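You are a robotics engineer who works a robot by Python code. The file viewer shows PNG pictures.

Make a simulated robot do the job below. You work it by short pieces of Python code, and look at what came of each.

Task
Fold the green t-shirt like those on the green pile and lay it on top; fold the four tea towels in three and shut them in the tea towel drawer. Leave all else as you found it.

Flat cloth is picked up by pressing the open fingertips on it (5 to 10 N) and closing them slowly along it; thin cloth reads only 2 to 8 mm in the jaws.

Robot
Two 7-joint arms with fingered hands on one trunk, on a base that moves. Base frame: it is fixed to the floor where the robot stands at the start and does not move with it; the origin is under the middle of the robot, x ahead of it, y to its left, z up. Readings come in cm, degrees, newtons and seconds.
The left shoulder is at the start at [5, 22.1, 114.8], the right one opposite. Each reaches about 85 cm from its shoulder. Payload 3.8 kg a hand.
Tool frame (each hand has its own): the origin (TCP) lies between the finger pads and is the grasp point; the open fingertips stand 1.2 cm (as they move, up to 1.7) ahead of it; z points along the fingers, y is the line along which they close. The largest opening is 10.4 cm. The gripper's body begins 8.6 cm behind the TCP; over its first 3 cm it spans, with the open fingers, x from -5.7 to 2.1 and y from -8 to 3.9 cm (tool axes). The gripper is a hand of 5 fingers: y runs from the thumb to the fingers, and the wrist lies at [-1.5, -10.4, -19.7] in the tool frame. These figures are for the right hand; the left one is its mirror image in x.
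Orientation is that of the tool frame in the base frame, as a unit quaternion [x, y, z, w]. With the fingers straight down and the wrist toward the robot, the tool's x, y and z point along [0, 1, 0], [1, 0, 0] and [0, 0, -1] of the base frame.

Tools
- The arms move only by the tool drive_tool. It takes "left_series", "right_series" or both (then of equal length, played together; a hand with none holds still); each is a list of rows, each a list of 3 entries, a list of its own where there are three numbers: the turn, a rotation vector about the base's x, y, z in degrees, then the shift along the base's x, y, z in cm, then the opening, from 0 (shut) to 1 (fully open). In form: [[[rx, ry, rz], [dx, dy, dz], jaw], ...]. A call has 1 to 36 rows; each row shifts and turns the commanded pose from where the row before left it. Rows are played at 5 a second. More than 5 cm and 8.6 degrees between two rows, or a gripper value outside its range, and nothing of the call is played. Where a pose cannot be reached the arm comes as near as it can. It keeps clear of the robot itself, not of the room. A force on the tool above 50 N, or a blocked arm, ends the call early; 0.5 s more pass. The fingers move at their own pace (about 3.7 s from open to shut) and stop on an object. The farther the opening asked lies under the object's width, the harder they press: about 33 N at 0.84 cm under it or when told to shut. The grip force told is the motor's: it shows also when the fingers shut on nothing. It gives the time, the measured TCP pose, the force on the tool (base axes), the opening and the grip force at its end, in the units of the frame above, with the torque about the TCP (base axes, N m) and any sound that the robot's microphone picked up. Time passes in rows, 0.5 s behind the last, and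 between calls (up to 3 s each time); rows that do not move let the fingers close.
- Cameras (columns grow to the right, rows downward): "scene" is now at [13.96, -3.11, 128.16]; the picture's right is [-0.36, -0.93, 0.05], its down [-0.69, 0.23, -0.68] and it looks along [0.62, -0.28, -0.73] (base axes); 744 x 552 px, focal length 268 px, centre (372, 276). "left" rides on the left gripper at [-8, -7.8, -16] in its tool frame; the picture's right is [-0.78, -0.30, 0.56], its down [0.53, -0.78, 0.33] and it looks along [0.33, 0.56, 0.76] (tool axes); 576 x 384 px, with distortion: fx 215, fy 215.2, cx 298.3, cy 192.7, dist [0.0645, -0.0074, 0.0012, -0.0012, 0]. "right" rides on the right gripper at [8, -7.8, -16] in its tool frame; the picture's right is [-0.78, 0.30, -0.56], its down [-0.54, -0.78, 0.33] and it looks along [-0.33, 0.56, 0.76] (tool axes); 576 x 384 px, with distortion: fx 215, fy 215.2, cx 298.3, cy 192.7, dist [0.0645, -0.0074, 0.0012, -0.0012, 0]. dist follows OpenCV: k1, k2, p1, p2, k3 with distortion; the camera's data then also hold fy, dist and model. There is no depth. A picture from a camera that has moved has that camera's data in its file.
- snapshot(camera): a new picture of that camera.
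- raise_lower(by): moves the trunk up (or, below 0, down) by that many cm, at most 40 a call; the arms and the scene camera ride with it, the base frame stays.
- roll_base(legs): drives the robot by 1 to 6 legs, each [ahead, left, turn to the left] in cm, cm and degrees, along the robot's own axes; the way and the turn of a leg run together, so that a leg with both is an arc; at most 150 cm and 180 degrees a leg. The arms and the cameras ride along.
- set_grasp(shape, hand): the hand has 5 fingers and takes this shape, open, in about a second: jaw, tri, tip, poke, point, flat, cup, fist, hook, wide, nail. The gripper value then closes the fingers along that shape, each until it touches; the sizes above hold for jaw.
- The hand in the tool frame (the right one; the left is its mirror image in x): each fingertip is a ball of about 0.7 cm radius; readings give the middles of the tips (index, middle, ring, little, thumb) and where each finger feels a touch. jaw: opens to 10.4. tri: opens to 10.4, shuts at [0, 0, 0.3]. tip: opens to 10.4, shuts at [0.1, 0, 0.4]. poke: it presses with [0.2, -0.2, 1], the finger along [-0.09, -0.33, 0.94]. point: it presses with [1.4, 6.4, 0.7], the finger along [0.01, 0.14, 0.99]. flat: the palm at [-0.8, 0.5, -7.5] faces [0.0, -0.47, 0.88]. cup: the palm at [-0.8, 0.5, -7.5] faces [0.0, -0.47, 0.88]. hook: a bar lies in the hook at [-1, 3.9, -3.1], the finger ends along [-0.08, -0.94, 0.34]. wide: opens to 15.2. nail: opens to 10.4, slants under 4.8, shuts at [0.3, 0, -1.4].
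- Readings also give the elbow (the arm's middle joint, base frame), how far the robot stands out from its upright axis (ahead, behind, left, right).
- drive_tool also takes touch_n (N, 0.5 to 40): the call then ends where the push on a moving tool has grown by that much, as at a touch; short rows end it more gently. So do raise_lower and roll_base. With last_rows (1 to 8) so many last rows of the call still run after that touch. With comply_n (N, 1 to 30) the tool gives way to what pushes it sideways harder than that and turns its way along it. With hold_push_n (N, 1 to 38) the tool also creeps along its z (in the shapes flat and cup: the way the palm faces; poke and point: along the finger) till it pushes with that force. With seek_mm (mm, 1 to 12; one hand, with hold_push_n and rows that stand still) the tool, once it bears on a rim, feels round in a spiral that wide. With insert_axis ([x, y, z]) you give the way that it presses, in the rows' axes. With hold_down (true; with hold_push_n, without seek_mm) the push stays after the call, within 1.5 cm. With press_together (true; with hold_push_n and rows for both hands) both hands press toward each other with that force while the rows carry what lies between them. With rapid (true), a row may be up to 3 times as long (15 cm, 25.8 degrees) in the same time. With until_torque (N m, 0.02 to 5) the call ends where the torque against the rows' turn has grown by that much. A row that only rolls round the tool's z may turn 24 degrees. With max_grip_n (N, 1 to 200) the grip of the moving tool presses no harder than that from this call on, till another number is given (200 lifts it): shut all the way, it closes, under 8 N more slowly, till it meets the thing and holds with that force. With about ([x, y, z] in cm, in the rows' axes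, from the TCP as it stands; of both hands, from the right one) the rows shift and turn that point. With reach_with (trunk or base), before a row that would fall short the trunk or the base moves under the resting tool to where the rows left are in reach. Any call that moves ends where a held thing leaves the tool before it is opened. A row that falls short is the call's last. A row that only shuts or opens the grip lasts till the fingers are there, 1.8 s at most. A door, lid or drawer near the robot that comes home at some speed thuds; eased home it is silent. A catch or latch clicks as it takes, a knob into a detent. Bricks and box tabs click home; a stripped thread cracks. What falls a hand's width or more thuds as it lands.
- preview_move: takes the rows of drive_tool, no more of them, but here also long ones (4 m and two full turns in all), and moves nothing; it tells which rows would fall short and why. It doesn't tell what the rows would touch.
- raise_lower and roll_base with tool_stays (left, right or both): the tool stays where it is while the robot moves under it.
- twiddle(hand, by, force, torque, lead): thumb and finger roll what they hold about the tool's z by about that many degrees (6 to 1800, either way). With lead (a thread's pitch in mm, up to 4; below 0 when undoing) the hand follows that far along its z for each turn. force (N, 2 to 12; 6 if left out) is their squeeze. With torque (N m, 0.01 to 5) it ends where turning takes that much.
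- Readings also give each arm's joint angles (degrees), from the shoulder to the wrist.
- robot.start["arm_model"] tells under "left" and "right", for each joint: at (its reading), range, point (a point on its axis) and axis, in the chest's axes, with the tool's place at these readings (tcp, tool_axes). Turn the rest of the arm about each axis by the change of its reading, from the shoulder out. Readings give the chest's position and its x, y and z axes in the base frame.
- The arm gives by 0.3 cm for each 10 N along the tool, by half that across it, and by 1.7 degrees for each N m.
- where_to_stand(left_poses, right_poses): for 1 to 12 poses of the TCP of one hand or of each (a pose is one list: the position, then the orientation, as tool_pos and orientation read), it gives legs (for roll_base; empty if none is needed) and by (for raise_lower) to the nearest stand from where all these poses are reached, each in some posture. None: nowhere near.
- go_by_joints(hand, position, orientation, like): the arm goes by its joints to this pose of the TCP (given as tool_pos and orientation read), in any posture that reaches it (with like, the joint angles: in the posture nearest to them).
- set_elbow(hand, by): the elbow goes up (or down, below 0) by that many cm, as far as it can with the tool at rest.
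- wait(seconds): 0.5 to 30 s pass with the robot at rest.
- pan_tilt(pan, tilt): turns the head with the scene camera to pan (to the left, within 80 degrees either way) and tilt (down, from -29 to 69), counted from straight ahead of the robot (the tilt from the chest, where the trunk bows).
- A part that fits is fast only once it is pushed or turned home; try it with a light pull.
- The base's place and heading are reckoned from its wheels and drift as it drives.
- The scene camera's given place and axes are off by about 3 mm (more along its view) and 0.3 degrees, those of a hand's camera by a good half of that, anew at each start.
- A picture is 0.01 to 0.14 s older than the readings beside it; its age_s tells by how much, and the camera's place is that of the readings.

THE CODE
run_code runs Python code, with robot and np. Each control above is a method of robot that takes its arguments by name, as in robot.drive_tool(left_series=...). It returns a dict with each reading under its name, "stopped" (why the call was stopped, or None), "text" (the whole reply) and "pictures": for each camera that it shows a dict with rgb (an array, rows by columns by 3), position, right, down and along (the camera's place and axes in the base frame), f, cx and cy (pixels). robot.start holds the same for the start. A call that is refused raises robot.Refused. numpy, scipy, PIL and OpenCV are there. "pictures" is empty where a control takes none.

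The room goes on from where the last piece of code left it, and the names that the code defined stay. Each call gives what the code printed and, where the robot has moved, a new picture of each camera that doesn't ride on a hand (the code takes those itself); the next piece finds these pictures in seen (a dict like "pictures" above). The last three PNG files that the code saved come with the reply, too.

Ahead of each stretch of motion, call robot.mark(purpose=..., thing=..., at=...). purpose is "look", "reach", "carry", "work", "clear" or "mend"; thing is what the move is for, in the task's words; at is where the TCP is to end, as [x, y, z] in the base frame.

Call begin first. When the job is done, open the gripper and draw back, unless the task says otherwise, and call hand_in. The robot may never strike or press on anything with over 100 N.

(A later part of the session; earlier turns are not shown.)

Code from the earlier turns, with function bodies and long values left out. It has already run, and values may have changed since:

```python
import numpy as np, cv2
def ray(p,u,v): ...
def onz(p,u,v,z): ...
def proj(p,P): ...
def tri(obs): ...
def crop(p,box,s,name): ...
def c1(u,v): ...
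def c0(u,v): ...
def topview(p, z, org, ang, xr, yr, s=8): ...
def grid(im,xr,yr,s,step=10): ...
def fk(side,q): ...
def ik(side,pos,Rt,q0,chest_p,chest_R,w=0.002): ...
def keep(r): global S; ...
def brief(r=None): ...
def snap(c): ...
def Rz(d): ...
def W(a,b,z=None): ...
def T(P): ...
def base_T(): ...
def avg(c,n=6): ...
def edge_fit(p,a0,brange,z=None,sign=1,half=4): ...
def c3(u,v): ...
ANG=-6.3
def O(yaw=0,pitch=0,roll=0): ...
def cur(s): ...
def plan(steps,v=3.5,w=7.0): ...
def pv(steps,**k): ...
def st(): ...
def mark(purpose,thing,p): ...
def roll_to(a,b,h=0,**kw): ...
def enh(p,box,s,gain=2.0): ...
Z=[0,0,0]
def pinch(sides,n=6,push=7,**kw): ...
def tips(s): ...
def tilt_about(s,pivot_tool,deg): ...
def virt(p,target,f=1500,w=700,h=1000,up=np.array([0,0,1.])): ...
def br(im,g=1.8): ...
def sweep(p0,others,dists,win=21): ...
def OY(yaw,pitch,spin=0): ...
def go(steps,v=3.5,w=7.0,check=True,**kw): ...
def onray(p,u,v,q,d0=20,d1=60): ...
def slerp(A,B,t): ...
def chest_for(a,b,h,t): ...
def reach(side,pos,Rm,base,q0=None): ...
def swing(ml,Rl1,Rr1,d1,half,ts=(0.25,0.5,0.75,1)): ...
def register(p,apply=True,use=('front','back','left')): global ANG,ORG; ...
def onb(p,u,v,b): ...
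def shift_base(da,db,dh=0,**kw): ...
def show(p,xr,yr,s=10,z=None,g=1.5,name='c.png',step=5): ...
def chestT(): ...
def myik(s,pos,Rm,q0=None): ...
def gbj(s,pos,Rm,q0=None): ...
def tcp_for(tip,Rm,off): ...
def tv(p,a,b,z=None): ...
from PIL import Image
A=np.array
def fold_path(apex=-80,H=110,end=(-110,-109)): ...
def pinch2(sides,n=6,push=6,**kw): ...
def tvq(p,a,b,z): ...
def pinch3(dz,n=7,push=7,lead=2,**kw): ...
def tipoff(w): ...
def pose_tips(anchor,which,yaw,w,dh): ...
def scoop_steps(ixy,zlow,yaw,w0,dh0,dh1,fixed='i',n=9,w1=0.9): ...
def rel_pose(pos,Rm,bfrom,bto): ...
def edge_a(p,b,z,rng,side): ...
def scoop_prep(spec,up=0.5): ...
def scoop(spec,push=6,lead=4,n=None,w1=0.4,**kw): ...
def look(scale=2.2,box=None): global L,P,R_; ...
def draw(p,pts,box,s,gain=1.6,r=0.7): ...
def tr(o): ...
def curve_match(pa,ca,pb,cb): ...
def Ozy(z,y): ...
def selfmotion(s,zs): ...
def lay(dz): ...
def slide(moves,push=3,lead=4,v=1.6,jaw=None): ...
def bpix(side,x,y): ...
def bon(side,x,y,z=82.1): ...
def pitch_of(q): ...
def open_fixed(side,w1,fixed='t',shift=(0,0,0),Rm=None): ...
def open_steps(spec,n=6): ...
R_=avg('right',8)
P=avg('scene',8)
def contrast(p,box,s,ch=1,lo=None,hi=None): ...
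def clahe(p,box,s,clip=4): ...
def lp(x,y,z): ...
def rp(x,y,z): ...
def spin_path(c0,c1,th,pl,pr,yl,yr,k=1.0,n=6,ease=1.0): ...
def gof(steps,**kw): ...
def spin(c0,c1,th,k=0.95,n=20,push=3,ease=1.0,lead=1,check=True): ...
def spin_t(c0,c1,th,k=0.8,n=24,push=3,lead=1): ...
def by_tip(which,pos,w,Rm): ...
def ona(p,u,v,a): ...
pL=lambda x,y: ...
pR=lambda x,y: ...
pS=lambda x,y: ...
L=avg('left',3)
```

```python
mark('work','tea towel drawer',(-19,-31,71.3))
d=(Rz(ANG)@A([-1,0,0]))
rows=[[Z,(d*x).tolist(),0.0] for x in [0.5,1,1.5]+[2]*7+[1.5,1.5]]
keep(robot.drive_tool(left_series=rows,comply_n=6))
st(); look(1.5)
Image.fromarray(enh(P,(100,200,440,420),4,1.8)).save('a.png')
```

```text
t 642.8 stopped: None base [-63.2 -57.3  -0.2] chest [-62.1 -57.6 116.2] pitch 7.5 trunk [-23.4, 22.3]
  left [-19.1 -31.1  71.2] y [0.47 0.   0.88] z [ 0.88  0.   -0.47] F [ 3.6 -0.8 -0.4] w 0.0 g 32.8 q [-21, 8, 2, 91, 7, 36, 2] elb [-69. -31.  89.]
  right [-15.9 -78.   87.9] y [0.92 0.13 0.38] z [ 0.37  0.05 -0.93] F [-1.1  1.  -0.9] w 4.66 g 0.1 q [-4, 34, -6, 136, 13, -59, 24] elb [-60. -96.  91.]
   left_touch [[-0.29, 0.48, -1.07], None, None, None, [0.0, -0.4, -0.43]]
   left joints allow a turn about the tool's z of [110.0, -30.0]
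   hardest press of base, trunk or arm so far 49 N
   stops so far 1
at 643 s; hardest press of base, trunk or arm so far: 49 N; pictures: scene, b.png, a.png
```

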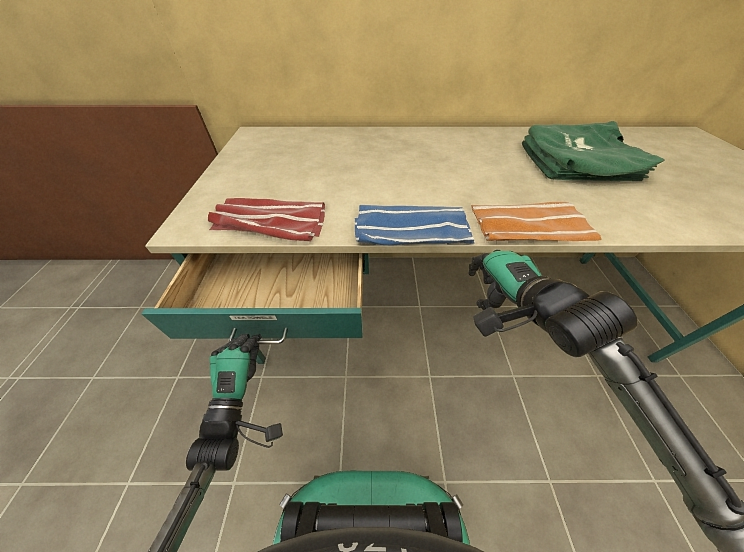

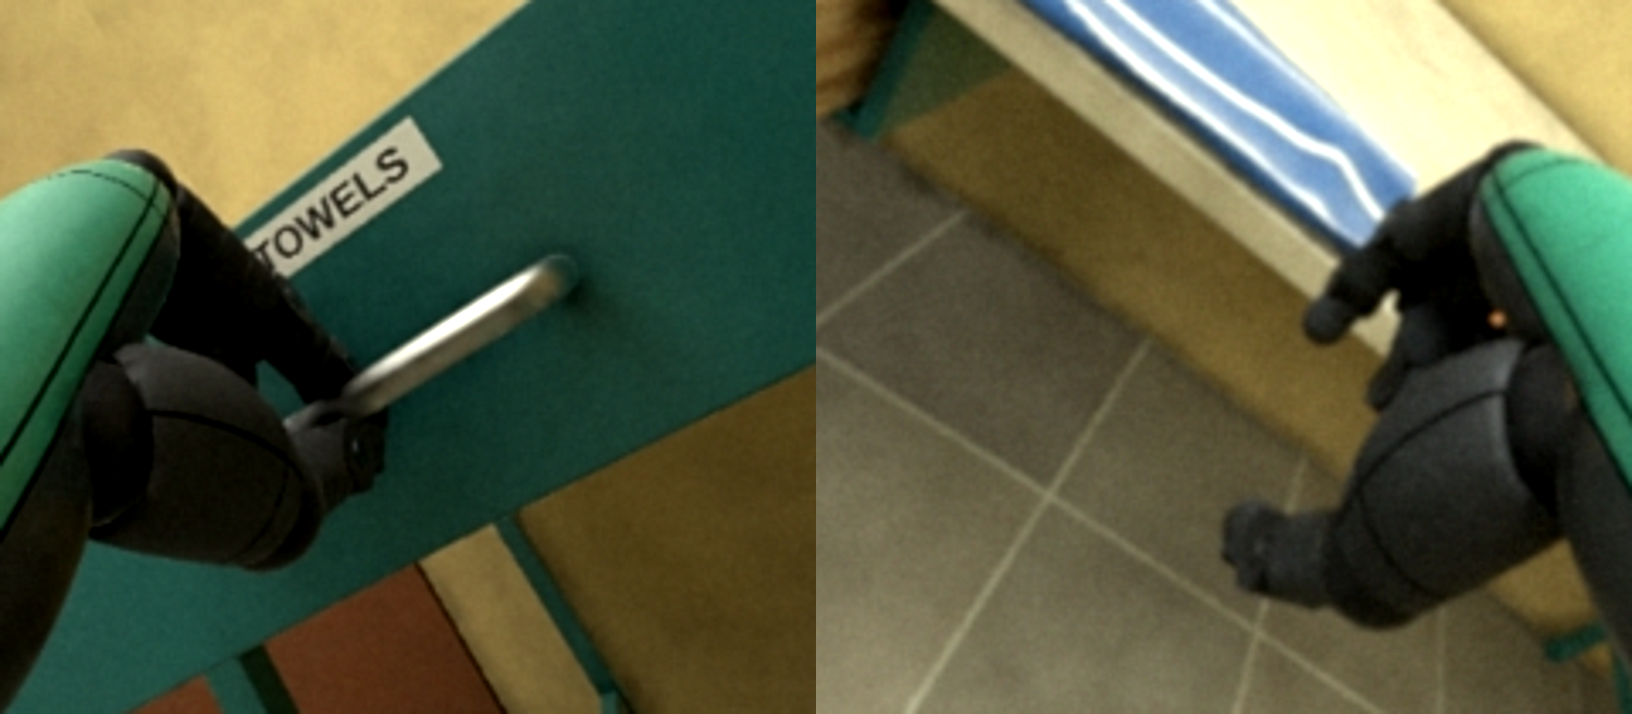

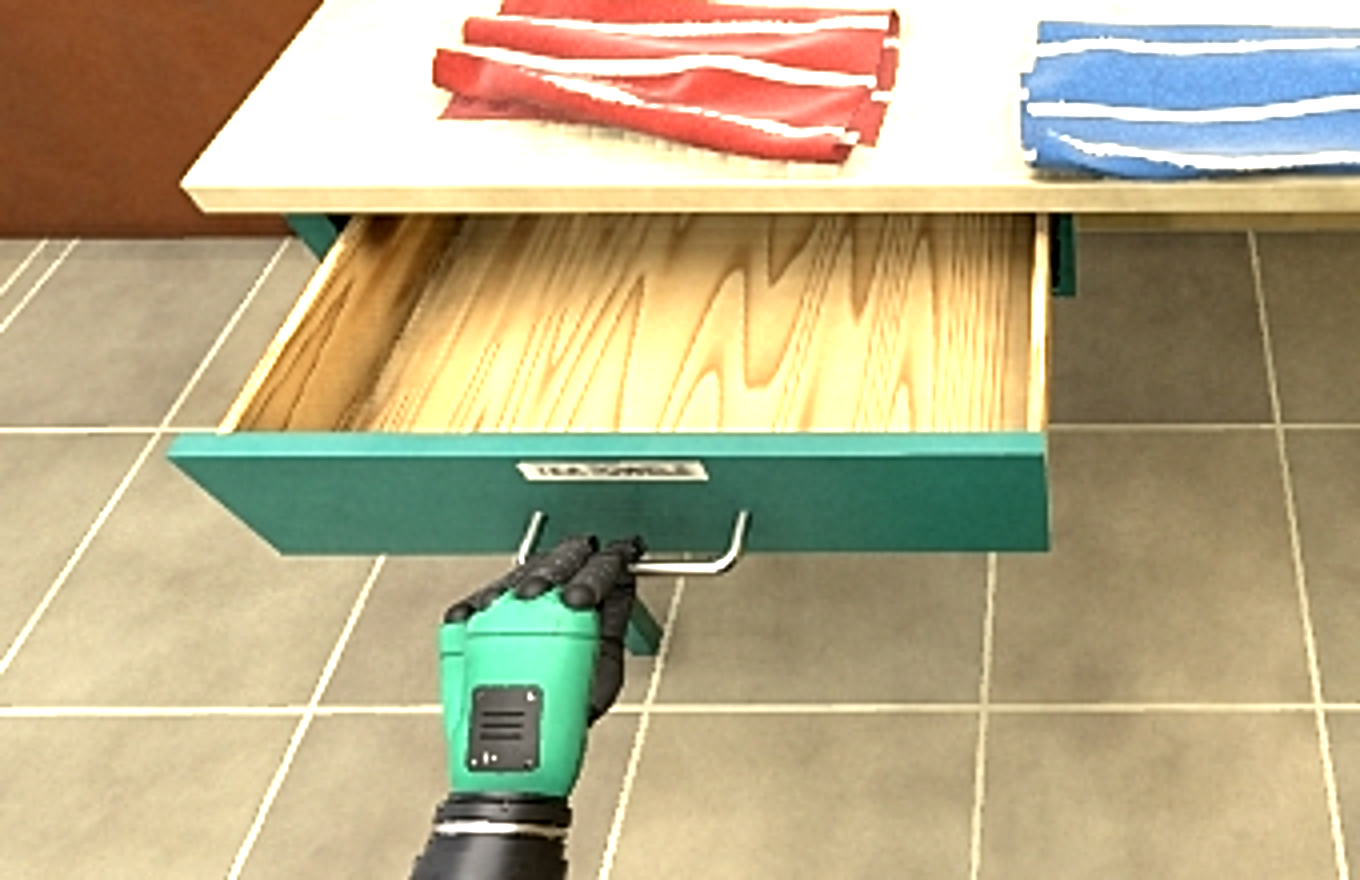

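```python
mark('work','tea towel drawer',(-38,-31,71.3))
rows=[[Z,(d*x).tolist(),0.0] for x in [1]*19]
print(robot.preview_move(left_series=rows)['text'][:200])
keep(robot.drive_tool(left_series=rows,comply_n=6,touch_n=9))
st(); look(1.5)
Image.fromarray(enh(P,(20,200,440,500),3.2,1.8)).save('a.png')
```

```text
every row is in reach
left fingertips at the last pose, as now bent (base frame): [[24.2, -38.6, 71.3], [18.8, -37.0, 73.9], [18.2, -35.3, 74.0], [17.8, -34.1, 74.1], [23.8, -38.1, 70.7]]
t 650.7 stopped: stopped in row 19 (left hand): the force on the tool changed by as much as was asked; the commanded pose now lies on the row's line, as far along as the tool got base [-63.2 -57.3  -0.2] chest [-62.1 -57.6 116.2] pitch 7.5 trunk [-23.4, 22.2]
  left [-36.5 -31.1  71.3] y [0.47 0.   0.88] z [ 0.88  0.01 -0.47] F [ 4.1 -2.1 -0.5] w 0.0 g 33.2 q [-47, 7, 4, 99, 7, 54, 3] elb [-80. -31.  97.]
  right [-16.  -78.   87.9] y [0.92 0.13 0.38] z [ 0.37  0.05 -0.93] F [-0.6  0.6 -0.8] w 4.66 g 0.0 q [-4, 34, -6, 136, 13, -59, 24] elb [-60. -96.  91.]
   left_touch [[-0.24, 0.56, -1.1], None, None, None, [0.15, -0.32, -0.55]]
   left joints allow a turn about the tool's z of [110.0, -40.0]
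   hardest press of base, trunk or arm so far 49 N
   stops so far 1
   stopped in row 19 (left hand) the force on the tool changed by as much as was asked; the commanded pose now lies on the row's line, as far along as the tool got
at 651 s; hardest press of base, trunk or arm so far: 49 N; pictures: scene, b.png, a.png
```

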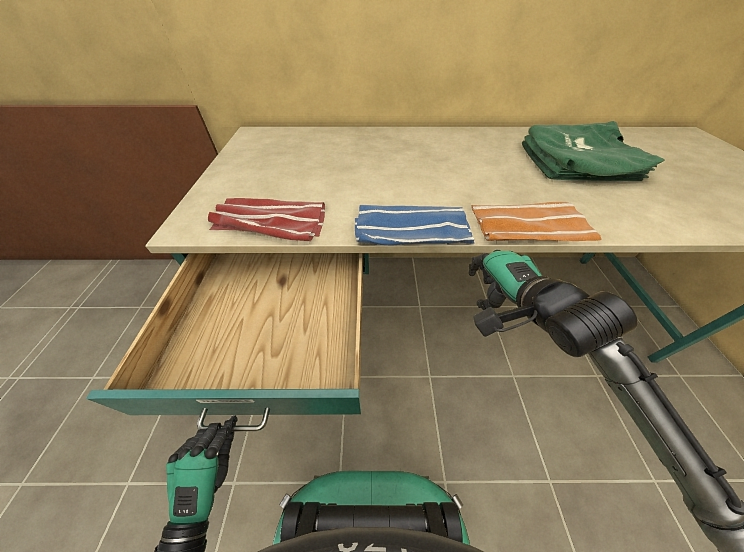

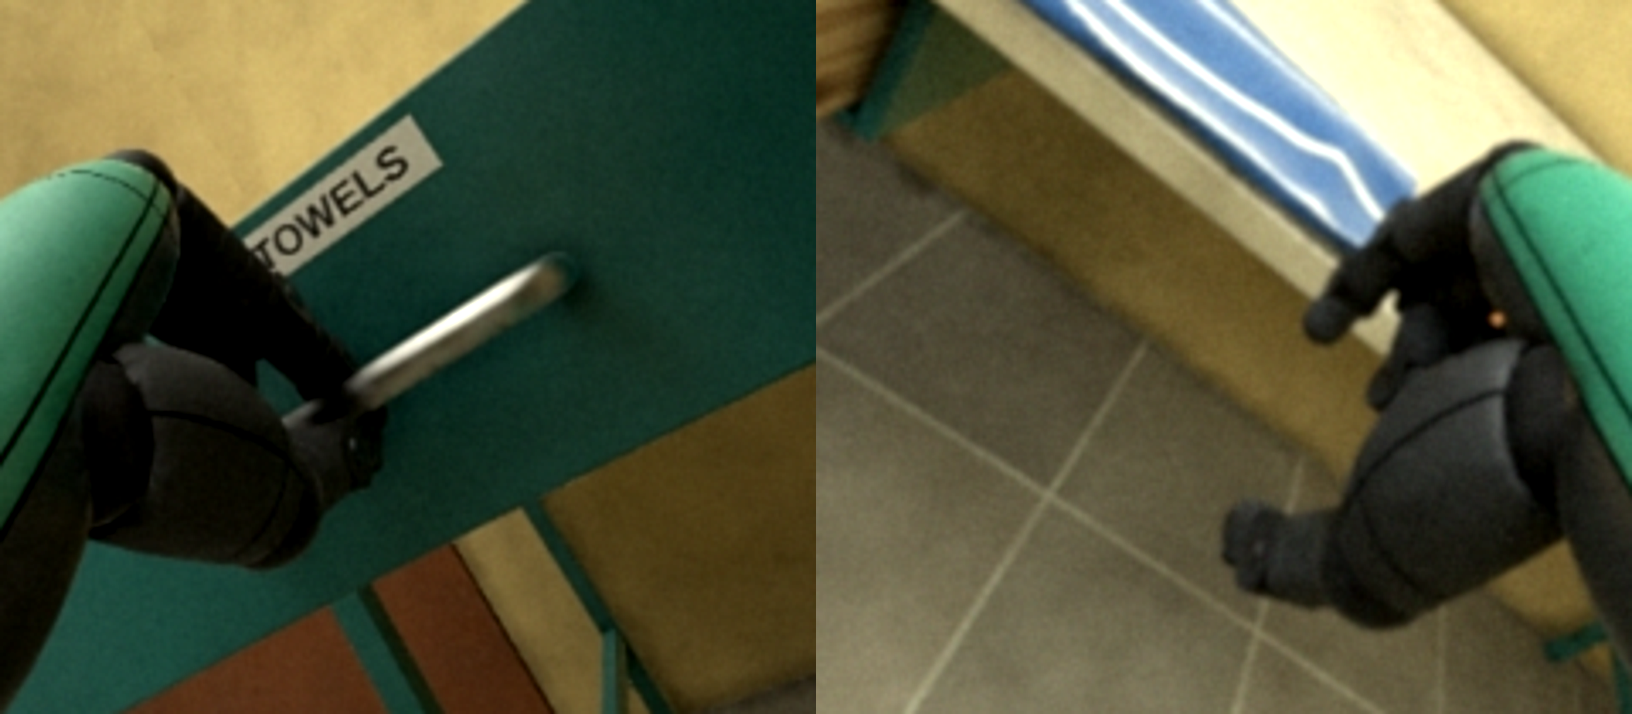

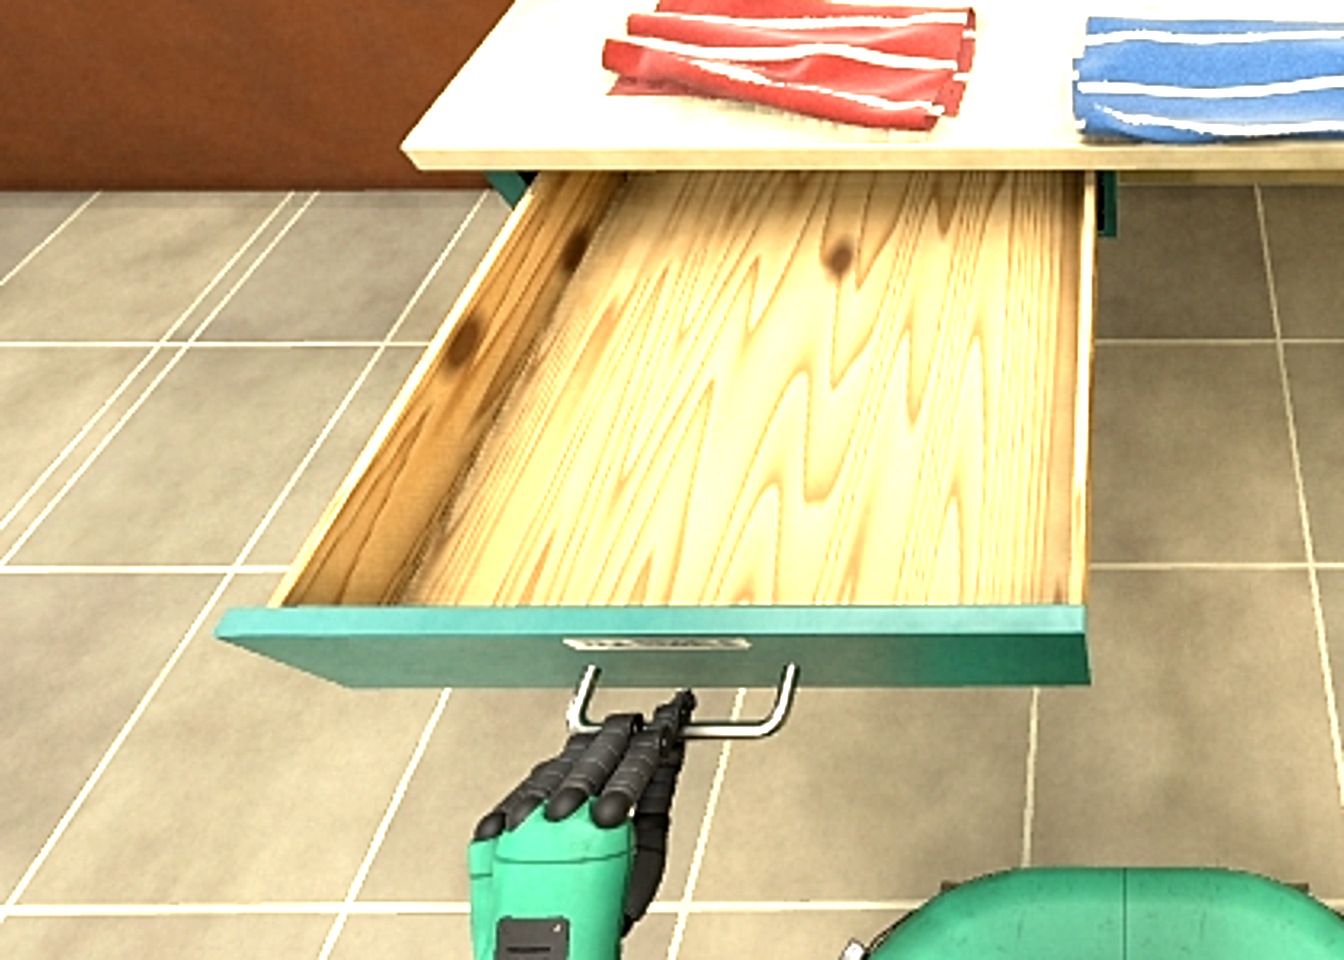

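```python
pS=lambda x,y:(P,x/3.2+20,y/3.2+200)
def onb(p,u,v,b):
    o,d=ray(p,u,v); o=T(o); d=Rz(-ANG)@d; return (o+d*(b-o[1])/d[1]).round(1)
for z in (78,78.7):
    print(z,'front panel top',[T(onz(*pS(x,y),z)).round(1) for x,y in[(215,635),(232,608),(1084,632),(1084,606)]])
for z in (76,77,78):
    print(z,'left wall inner top',[T(onz(*pS(x,y),z)).round(1) for x,y in[(283,604),(548,172)]],'right',[T(onz(*pS(x,y),z)).round(1) for x,y in[(1069,604),(1084,172)]])
for b in (-9,-9.5,-10): print(b,'floor line',onb(*pS(400,604),b),onb(*pS(628,175),b))
for a in(-34.5,-34,-33.5): print('panel bottom',ona(*pS(350,687),a),ona(*pS(1090,685),a))
print(T(P['position']).round(1))
```

```text
78 front panel top [array([-34.5,  -6.7,  78. ]), array([-33.1,  -6.6,  78. ]), array([-34.4, -55.2,  78. ]), array([-33. , -55.2,  78. ])]
78.7 front panel top [array([-34.7,  -7.4,  78.7]), array([-33.3,  -7.3,  78.7]), array([-34.6, -55.3,  78.7]), array([-33.2, -55.2,  78.7])]
76 left wall inner top [array([-32.2,  -7.5,  76. ]), array([ 4.1, -7.4, 76. ])] right [array([-32.2, -54.2,  76. ]), array([  4., -54.,  76.])]
77 left wall inner top [array([-32.5,  -8.5,  77. ]), array([ 3.1, -8.4, 77. ])] right [array([-32.6, -54.3,  77. ]), array([  3., -54.,  77.])]
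78 left wall inner top [array([-32.8,  -9.4,  78. ]), array([ 2.1, -9.3, 78. ])] right [array([-32.9, -54.3,  78. ]), array([  2. , -54.1,  78. ])]
-9 floor line [-30.1  -9.   69.3] [10.4 -9.  69.3]
-9.5 floor line [-30.3  -9.5  69.9] [ 9.8 -9.5 69.9]
-10 floor line [-30.5 -10.   70.6] [  9.2 -10.   70.5]
panel bottom [-34.5  -6.3  66.5] [-34.5 -55.2  66.9]
panel bottom [-34.   -4.5  64.4] [-34.  -55.1  64.7]
panel bottom [-33.5  -2.8  62.2] [-33.5 -55.1  62.6]
[-49.  -57.6 128.7]
at 651 s; hardest press of base, trunk or arm so far: 49 N; pictures: none, as the robot has not moved
```

```python
for base in [(-63,-66,0,1),(-69,-66,0,1),(-69,-66,0,-1)]:
    print(base)
    ql=[0,25,-25,110,-20,-30,40];qr=ql
    for a,z,pit in[(3,82.5,23),(1.5,82.3,35),(0.7,82.2,46),(-3,92,30),(-2,83,25),(-14,71,20)]:
        rl=reach('left',(a,-57,z),OY(0,pit),base,ql); rr=reach('right',(a,-80,z),OY(0,pit),base,qr); ql=rl[0];qr=rr[0]
        print('  ',a,z,pit,rl[:3],rr[:3])
for base in [(-69,-31,0,1),(-72,-31,0,5)]:
    print(base)
    for a,z,pit in[(-31.5,83,5),(-25,77,-10),(-18.5,72,-25)]:
        print('  ',a,z,pit,reach('left',(a,-19.5,z),OY(0,pit),base)[:3])
```

```text
(-63, -66, 0, 1)
   3 82.5 23 ([33, 7, -27, 86, -12, -52, 33], np.float64(0.0), [-44.0, -42.0, 91.0]) ([32, 14, -25, 89, -5, -51, 31], np.float64(0.0), [-44.0, -94.0, 91.0])
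   1.5 82.3 35 ([23, 7, -25, 91, -28, -40, 42], np.float64(0.0), [-48.0, -42.0, 88.0]) ([21, 12, -22, 94, -20, -37, 38], np.float64(0.0), [-49.0, -93.0, 89.0])
   0.7 82.2 46 ([15, 1, -20, 90, -52, -25, 56], np.float64(0.0), [-52.0, -44.0, 87.0]) ([13, 3, -13, 93, -39, -20, 42], np.float64(0.0), [-53.0, -89.0, 87.0])
   -3 92 30 ([23, 6, -23, 111, -17, -62, 27], np.float64(0.0), [-48.0, -42.0, 88.0]) ([21, 9, -16, 114, -9, -60, 21], np.float64(0.0), [-49.0, -92.0, 88.0])
   -2 83 25 ([21, 5, -23, 99, -17, -54, 30], np.float64(0.0), [-49.0, -42.0, 88.0]) ([19, 8, -17, 102, -10, -52, 23], np.float64(0.0), [-50.0, -91.0, 88.0])
   -14 71 20 ([-1, 8, -25, 105, -29, -44, 39], np.float64(0.0), [-60.0, -41.0, 87.0]) ([-5, 9, -17, 108, -20, -40, 29], np.float64(0.0), [-62.0, -92.0, 87.0])
(-69, -66, 0, 1)
   3 82.5 23 ([44, 3, -26, 68, -11, -45, 33], np.float64(0.0), [-45.0, -44.0, 94.0]) ([43, 10, -25, 71, -3, -44, 29], np.float64(0.0), [-45.0, -92.0, 94.0])
   1.5 82.3 35 ([34, 3, -24, 75, -27, -34, 42], np.float64(0.0), [-49.0, -44.0, 91.0]) ([32, 8, -21, 78, -19, -32, 36], np.float64(0.0), [-50.0, -91.0, 91.0])
   0.7 82.2 46 ([26, -3, -16, 75, -54, -19, 57], np.float64(0.0), [-52.0, -46.0, 89.0]) ([24, -2, -9, 78, -37, -15, 38], np.float64(0.0), [-53.0, -87.0, 89.0])
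   -3 92 30 ([32, 2, -21, 97, -15, -57, 25], np.float64(0.0), [-50.0, -44.0, 90.0]) ([30, 4, -14, 100, -8, -55, 17], np.float64(0.0), [-51.0, -89.0, 90.0])
   -2 83 25 ([31, 1, -21, 84, -16, -49, 28], np.float64(0.0), [-50.0, -44.0, 90.0]) ([29, 3, -14, 87, -9, -47, 19], np.float64(0.0), [-51.0, -89.0, 90.0])
   -14 71 20 ([9, 4, -22, 94, -24, -43, 34], np.float64(0.0), [-61.0, -43.0, 87.0]) ([5, 4, -14, 97, -16, -40, 23], np.float64(0.0), [-62.0, -90.0, 87.0])
(-69, -66, 0, -1)
   3 82.5 23 ([45, 4, -26, 72, -9, -49, 31], np.float64(0.0), [-44.0, -43.0, 92.0]) ([44, 11, -25, 75, -2, -48, 28], np.float64(0.0), [-45.0, -92.0, 92.0])
   1.5 82.3 35 ([35, 4, -25, 80, -24, -38, 40], np.float64(0.0), [-49.0, -43.0, 89.0]) ([33, 10, -22, 83, -17, -36, 35], np.float64(0.0), [-49.0, -92.0, 88.0])
   0.7 82.2 46 ([27, -1, -19, 80, -47, -24, 52], np.float64(0.0), [-52.0, -45.0, 87.0]) ([25, 2, -13, 83, -34, -20, 40], np.float64(0.0), [-53.0, -89.0, 86.0])
   -3 92 30 ([34, 3, -21, 100, -14, -61, 24], np.float64(0.0), [-49.0, -44.0, 89.0]) ([33, 7, -16, 102, -7, -59, 20], np.float64(0.0), [-49.0, -91.0, 88.0])
   -2 83 25 ([32, 2, -21, 88, -14, -52, 27], np.float64(0.0), [-49.0, -44.0, 88.0]) ([31, 6, -17, 91, -7, -51, 21], np.float64(0.0), [-50.0, -91.0, 88.0])
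   -14 71 20 ([9, 5, -23, 99, -23, -46, 33], np.float64(0.0), [-61.0, -43.0, 85.0]) ([7, 8, -17, 102, -15, -44, 26], np.float64(0.0), [-62.0, -91.0, 85.0])
(-69, -31, 0, 1)
   -31.5 83 5 ([11, 41, -41, 141, -1, -87, 55], np.float64(0.0), [-61.0, 9.0, 93.0])
   -25 77 -10 ([27, 34, -42, 116, 18, -86, 48], np.float64(0.0), [-54.0, 6.0, 93.0])
   -18.5 72 -25 ([41, 22, -44, 83, 31, -85, 37], np.float64(0.0), [-47.0, 0.0, 94.0])
(-72, -31, 0, 5)
   -31.5 83 5 ([11, 38, -41, 129, -1, -79, 54], np.float64(0.0), [-64.0, 7.0, 96.0])
   -25 77 -10 ([27, 29, -44, 103, 17, -78, 45], np.float64(0.0), [-57.0, 4.0, 96.0])
   -18.5 72 -25 ([44, 15, -44, 63, 29, -76, 30], np.float64(0.0), [-49.0, -4.0, 99.0])
at 651 s; hardest press of base, trunk or arm so far: 49 N; pictures: none, as the robot has not moved
```

```python
mark('clear','tea towel drawer',(-42,-38,71.3))
go([dict(l=(None,None,0.45),n=7)])
roll_to(-69,-65,0)
st()
cp_,cR_=chestT()
q0=A(S['left_joint angles'],float)
for tgt,Rm in(((-38.5,-39,82),OY(0,62)),((-9,-57,89),OY(-5,24))):
    q1,e,_=ik('left',tgt,Rm,q0 if tgt[0]<-20 else A([20,10,-25,110,-15,-55,30.]),cp_,cR_); print(q1.round(),round(e,2))
    for t in np.linspace(0,1,7):
        p,Rr,pts=fk('left',q0+(q1-q0)*t); print('  ',round(t,2),(cR_@p+cp_).round(1),(cR_@pts[3]+cp_).round(),(cR_@pts[5]+cp_).round())
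    q0=q1
```

```text
t 655.4 stopped: None base [-68.3 -65.2  -0.1] chest [-67.7 -65.1 116.2] pitch 7.6 trunk [-23.4, 22.2]
  left [-42.3 -38.6  71.2] y [0.47 0.   0.88] z [ 0.88  0.01 -0.47] F [ 0.5  0.  -0.5] w 4.77 g 0.2 q [-47, 7, 4, 99, 7, 54, 2] elb [-86. -39.  97.]
  right [-21.6 -85.4  87.9] y [0.92 0.13 0.37] z [ 0.37  0.05 -0.93] F [-0.7  1.  -0.4] w 4.66 g 0.1 q [-4, 34, -6, 136, 13, -59, 24] elb [ -66. -103.   91.]
   hardest press of base, trunk or arm so far 49 N
   stops so far 1
[-56.   7.   7. 125.   8.  37.   3.] 0.0
   0.0 [-42.3 -38.6  71.2] [-86. -39.  97.] [-65. -37.  71.]
   0.17 [-41.5 -38.6  72.9] [-86. -39.  97.] [-64. -37.  73.]
   0.33 [-40.8 -38.6  74.6] [-87. -39.  98.] [-63. -37.  75.]
   0.5 [-40.2 -38.6  76.3] [-87. -39.  98.] [-63. -37.  76.]
   0.67 [-39.6 -38.7  78.2] [-88. -39.  99.] [-62. -37.  78.]
   0.83 [-39.  -38.8  80.1] [-88. -39.  99.] [-61. -37.  80.]
   1.0 [-38.5 -39.   82. ] [-88. -39. 100.] [-61. -38.  82.]
[ 25.   9. -25. 109.  -7. -64.  25.] 0.0
   0.0 [-38.5 -39.   82. ] [-88. -39. 100.] [-61. -38.  82.]
   0.17 [-31.7 -43.1  79.4] [-84. -39.  95.] [-54. -40.  82.]
   0.33 [-25.3 -47.6  78.5] [-79. -39.  91.] [-47. -43.  83.]
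   0.5 [-19.8 -51.6  79.2] [-72. -39.  88.] [-40. -46.  86.]
   0.67 [-15.2 -54.8  81.2] [-66. -39.  87.] [-34. -48.  91.]
   0.83 [-11.6 -56.7  84.5] [-59. -39.  87.] [-30. -51.  96.]
   1.0 [ -9. -57.  89.] [-52. -39.  89.] [-26. -54. 103.]
at 655 s; hardest press of base, trunk or arm so far: 49 N; pictures: scene
```

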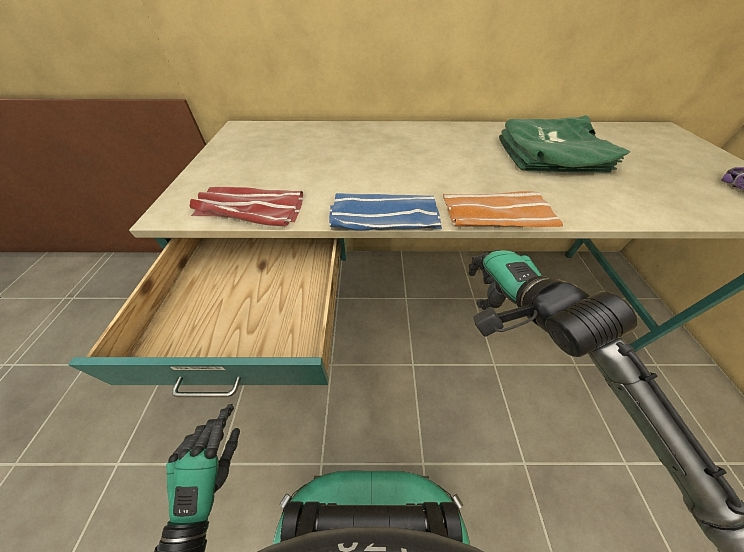

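```python
mark('reach','blue tea towel',(-7,-57,88))
steps=[dict(l=((-40,-39,80),OY(0,62),0.45),r=((-16,-83,88),OY(5,24),0.45)),dict(l=((-33.5,-40,87.5),OY(0,62),0.45),r=((-11,-81.5,88),OY(3,24),0.45)),dict(l=((-23,-43,90),OY(0,58),0.45),r=((-6,-80.5,88),OY(0,24),0.45))]
gof(steps); st()
cp_,cR_=chestT(); q0=A(S['left_joint angles'],float)
q1,e,_=ik('left',(-6,-57,88),OY(-3,24),A([28,8,-25,100,-10,-58,28.]),cp_,cR_); print(q1.round(),round(e,2))
for t in np.linspace(0,1,7):
    p,Rr,pts=fk('left',q0+(q1-q0)*t); print('  ',round(t,2),(cR_@p+cp_).round(1),(cR_@pts[3]+cp_).round(),(cR_@pts[5]+cp_).round())
```

```text
t 658.0 stopped: None base [-68.3 -65.2  -0.1] chest [-67.9 -65.3 116.2] pitch 7.5 trunk [-23.4, 22.2]
  left [-23.1 -43.2  90.2] y [ 0.53 -0.    0.85] z [ 0.85 -0.   -0.53] F [ 0.3  0.1 -0.5] w 4.77 g 0.1 q [-28, 2, 2, 133, 15, -3, -12] elb [-78. -42.  90.]
  right [ -6.2 -80.6  88.1] y [0.91 0.   0.41] z [ 0.41  0.   -0.91] F [-0.8  0.6 -1.2] w 4.66 g 0.1 q [27, 16, -20, 104, -2, -60, 26] elb [-52. -94.  90.]
   left joints allow a turn about the tool's z of [80.0, 0.0]
   right joints allow a turn about the tool's z of [90.0, -210.0]
   hardest press of base, trunk or arm so far 49 N
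   stops so far 1
[ 29.   8. -25. 100.  -9. -61.  27.] 0.0
   0.0 [-23.1 -43.2  90.2] [-78. -42.  90.] [-45. -42.  92.]
   0.17 [-19.5 -47.6  88.4] [-74. -42.  88.] [-41. -44.  92.]
   0.33 [-16.2 -51.6  87.1] [-69. -42.  87.] [-37. -46.  93.]
   0.5 [-13.4 -54.8  86.4] [-64. -41.  86.] [-33. -48.  94.]
   0.67 [-10.8 -56.8  86.2] [-60. -41.  87.] [-30. -51.  96.]
   0.83 [ -8.4 -57.6  86.7] [-55. -41.  88.] [-26. -53.  99.]
   1.0 [ -6. -57.  88.] [-51. -40.  90.] [-23. -55. 102.]
at 658 s; hardest press of base, trunk or arm so far: 49 N; pictures: scene
```

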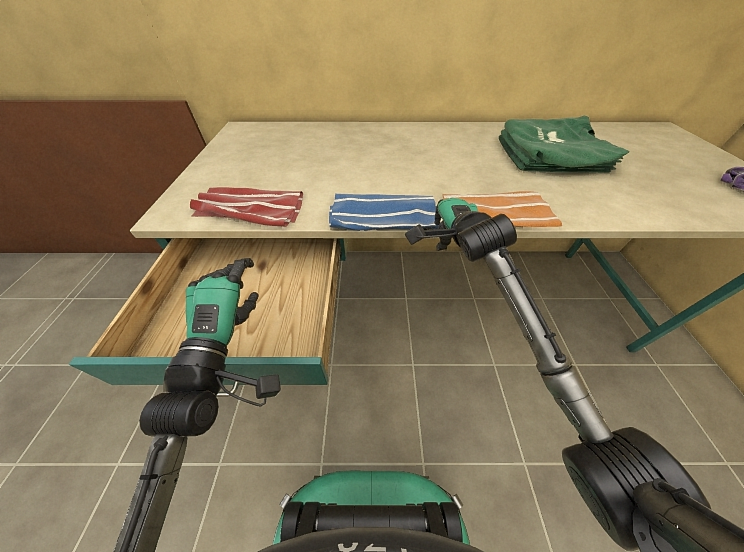

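```python
gbj('left',(-3,-57,87),OY(-2,24),q0=[33,6,-25,92,-9,-56,28])
gof([dict(r=((-3,-80.5,87.3),OY(0,24),0.45),n=2)])
look(1.5); st()
show(P,(-10,30),(-125,-45),14);
```

```text
like [ 33.   6. -25.  92.  -9. -57.  28.] 0.0 elbow [-49. -41.  91.]
t 661.5 stopped: None base [-68.3 -65.2  -0.1] chest [-67.8 -65.3 116.2] pitch 7.5 trunk [-23.4, 22.2]
  left [ -3.  -57.1  86.9] y [ 0.91 -0.03  0.41] z [ 0.41 -0.02 -0.91] F [ 0.3 -0.2 -0.4] w 4.77 g 0.1 q [36, 10, -30, 92, -7, -58, 33] elb [-48. -39.  91.]
  right [ -3.  -80.5  87.3] y [0.91 0.   0.41] z [ 0.41  0.   -0.91] F [-0.9  1.  -0.4] w 4.66 g 0.0 q [31, 14, -20, 96, -2, -56, 26] elb [-50. -93.  91.]
   right joints allow a turn about the tool's z of [150.0, -150.0]
   hardest press of base, trunk or arm so far 49 N
   stops so far 1
at 662 s; hardest press of base, trunk or arm so far: 49 N; pictures: scene, b.png, c.png
```

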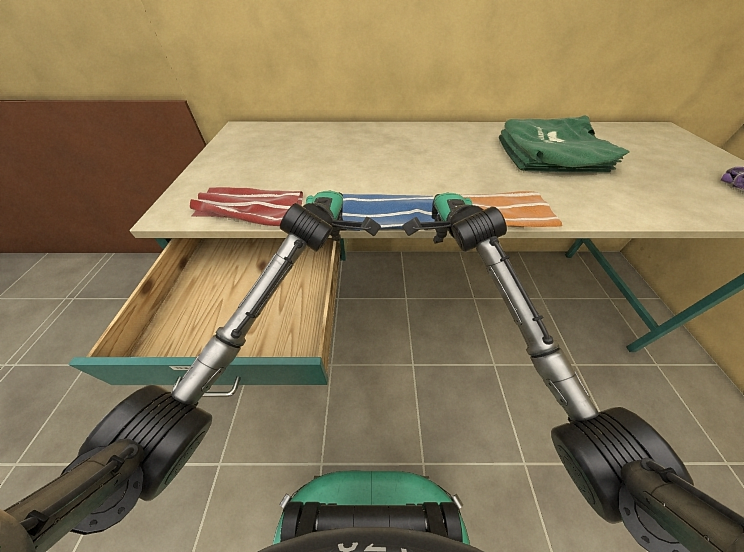

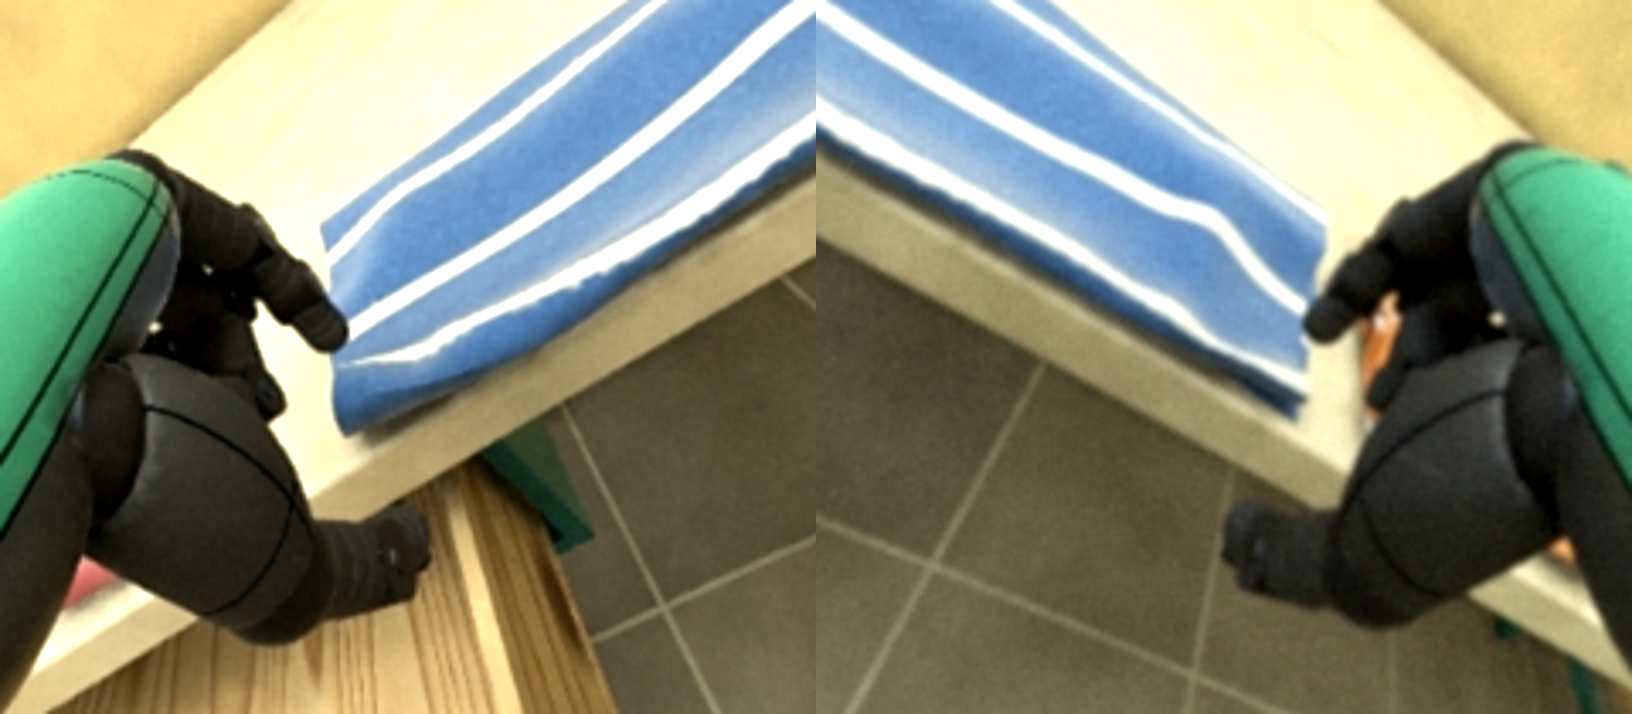

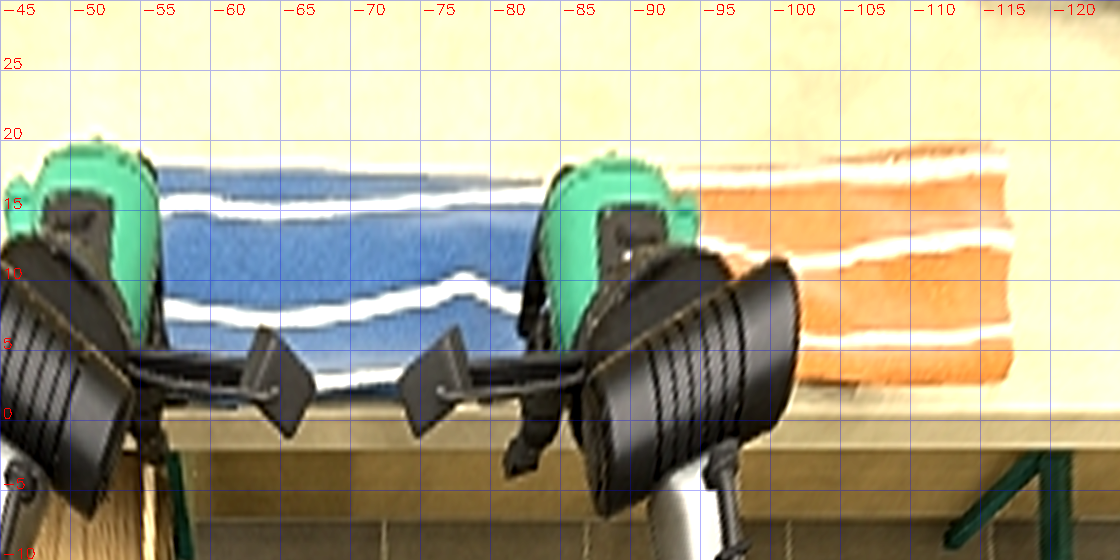

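```python
Image.fromarray(np.concatenate([enh(L,(270,190,370,270),8,1.5),enh(R_,(220,190,320,270),8,1.5)],1)).save('a.png')
for z in(81.5,82.0): print('L',z,bon('l',420,428,z),bon('l',440,480,z-2.6),'corner',bon('l',345,434,z+0.5),bon('l',322,228,z+0.5))
for z in(81.9,82.4): print('R',z,bon('r',1250,410,z),bon('r',1230,462,z-2.6),'corner',bon('r',1297,421,z+0.2),bon('r',1305,395,z+0.8))
print(T(L['position']).round(1),T(R_['position']).round(1))
```

```text
L 81.5 [  1.2 -56.3  81.5] [  1.1 -55.3  78.9] corner [  2.4 -53.5  82. ] [ 17.7 -53.6  82. ]
L 82.0 [  0.6 -56.5  82. ] [  0.6 -55.6  79.4] corner [  1.8 -53.8  82.5] [ 16.6 -53.9  82.5]
R 81.9 [  2.2 -81.8  81.9] [  2.1 -82.8  79.3] corner [  2.8 -83.8  82.1] [  3.6 -83.6  82.7]
R 82.4 [  1.7 -81.6  82.4] [  1.6 -82.5  79.8] corner [  2.2 -83.5  82.6] [  3.  -83.3  83.2]
[-16.8 -64.4  98.4] [-16.8 -72.6  98.7]
at 662 s; hardest press of base, trunk or arm so far: 49 N; pictures: a.png
```

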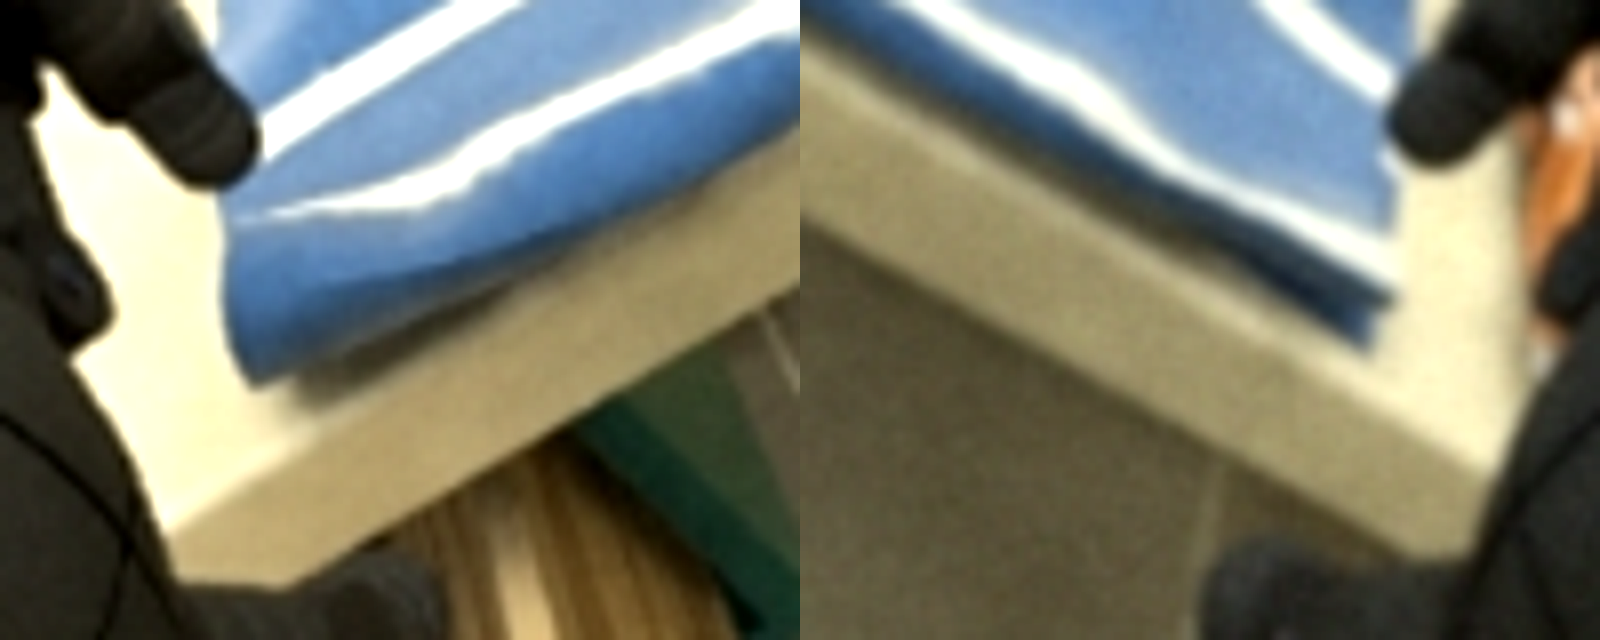

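```python
def tips_pose(i_az,t_az,b,yaw=0):
    "pose with the index tip at (a,z) and the thumb tip at (a,z)"
    d=A(i_az)-A(t_az); w=np.hypot(*d)-1.58
    p,Rm=pose_tips([t_az[0],b,t_az[1]],'t',yaw,w,d[1]*(w+1.58)/np.hypot(*d))
    return p,Rm,max(w,0)/10.4
E={'l':dict(ae=1.1,zt=81.7,ai=6.4,b=-57.2),'r':dict(ae=1.7,zt=82.3,ai=5.0,b=-80.4)}
def edge_pose(k,ai=None,dzi=0,dzt=0,dat=0):
    e=E[k]; return tips_pose((e['ai'] if ai is None else ai,e['zt']+1.05+dzi),(e['ae']-1.1+dat,e['zt']-1.0+dzt),e['b'])
mark('reach','blue tea towel',(3,-57.2,82))
gof([dict(l=edge_pose('l',dzi=2.6,dzt=2.4,dat=-0.7),r=edge_pose('r',dzi=2.6,dzt=2.4,dat=-0.7),n=4),dict(l=edge_pose('l',dzi=0.4,dzt=0.4),r=edge_pose('r',dzi=0.4,dzt=0.4),n=3)])
look(1.5); st(); print(tips('left')[[0,4]].round(1),tips('right')[[0,4]].round(1))
Image.fromarray(np.concatenate([enh(L,(260,180,360,300),8,1.5),enh(R_,(230,180,330,300),8,1.5)],1)).save('a.png')
```

```text
t 664.0 stopped: None base [-68.3 -65.2  -0.1] chest [-67.8 -65.3 116.1] pitch 7.5 trunk [-23.4, 22.2]
  left [  3.1 -57.1  82.5] y [0.95 0.   0.32] z [ 0.32  0.   -0.95] F [-0.1 -0.1 -0.2] w 5.03 g 0.0 q [51, 10, -40, 66, -1, -51, 42] elb [-42. -40.  96.]
  right [  2.7 -80.4  83.2] y [0.89 0.   0.45] z [ 0.45 -0.01 -0.89] F [-0.7  0.8 -0.8] w 3.4 g 0.1 q [39, 13, -25, 76, -5, -43, 32] elb [-46. -93.  92.]
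   left joints allow a turn about the tool's z of [80.0, -60.0]
   right joints allow a turn about the tool's z of [90.0, -100.0]
   hardest press of base, trunk or arm so far 49 N
   stops so far 1
[[  6.3 -57.1  83.2]
 [  0.1 -57.1  81.2]] [[  4.9 -80.4  83.9]
 [  0.8 -80.4  81.8]]
at 664 s; hardest press of base, trunk or arm so far: 49 N; pictures: scene, b.png, a.png
```

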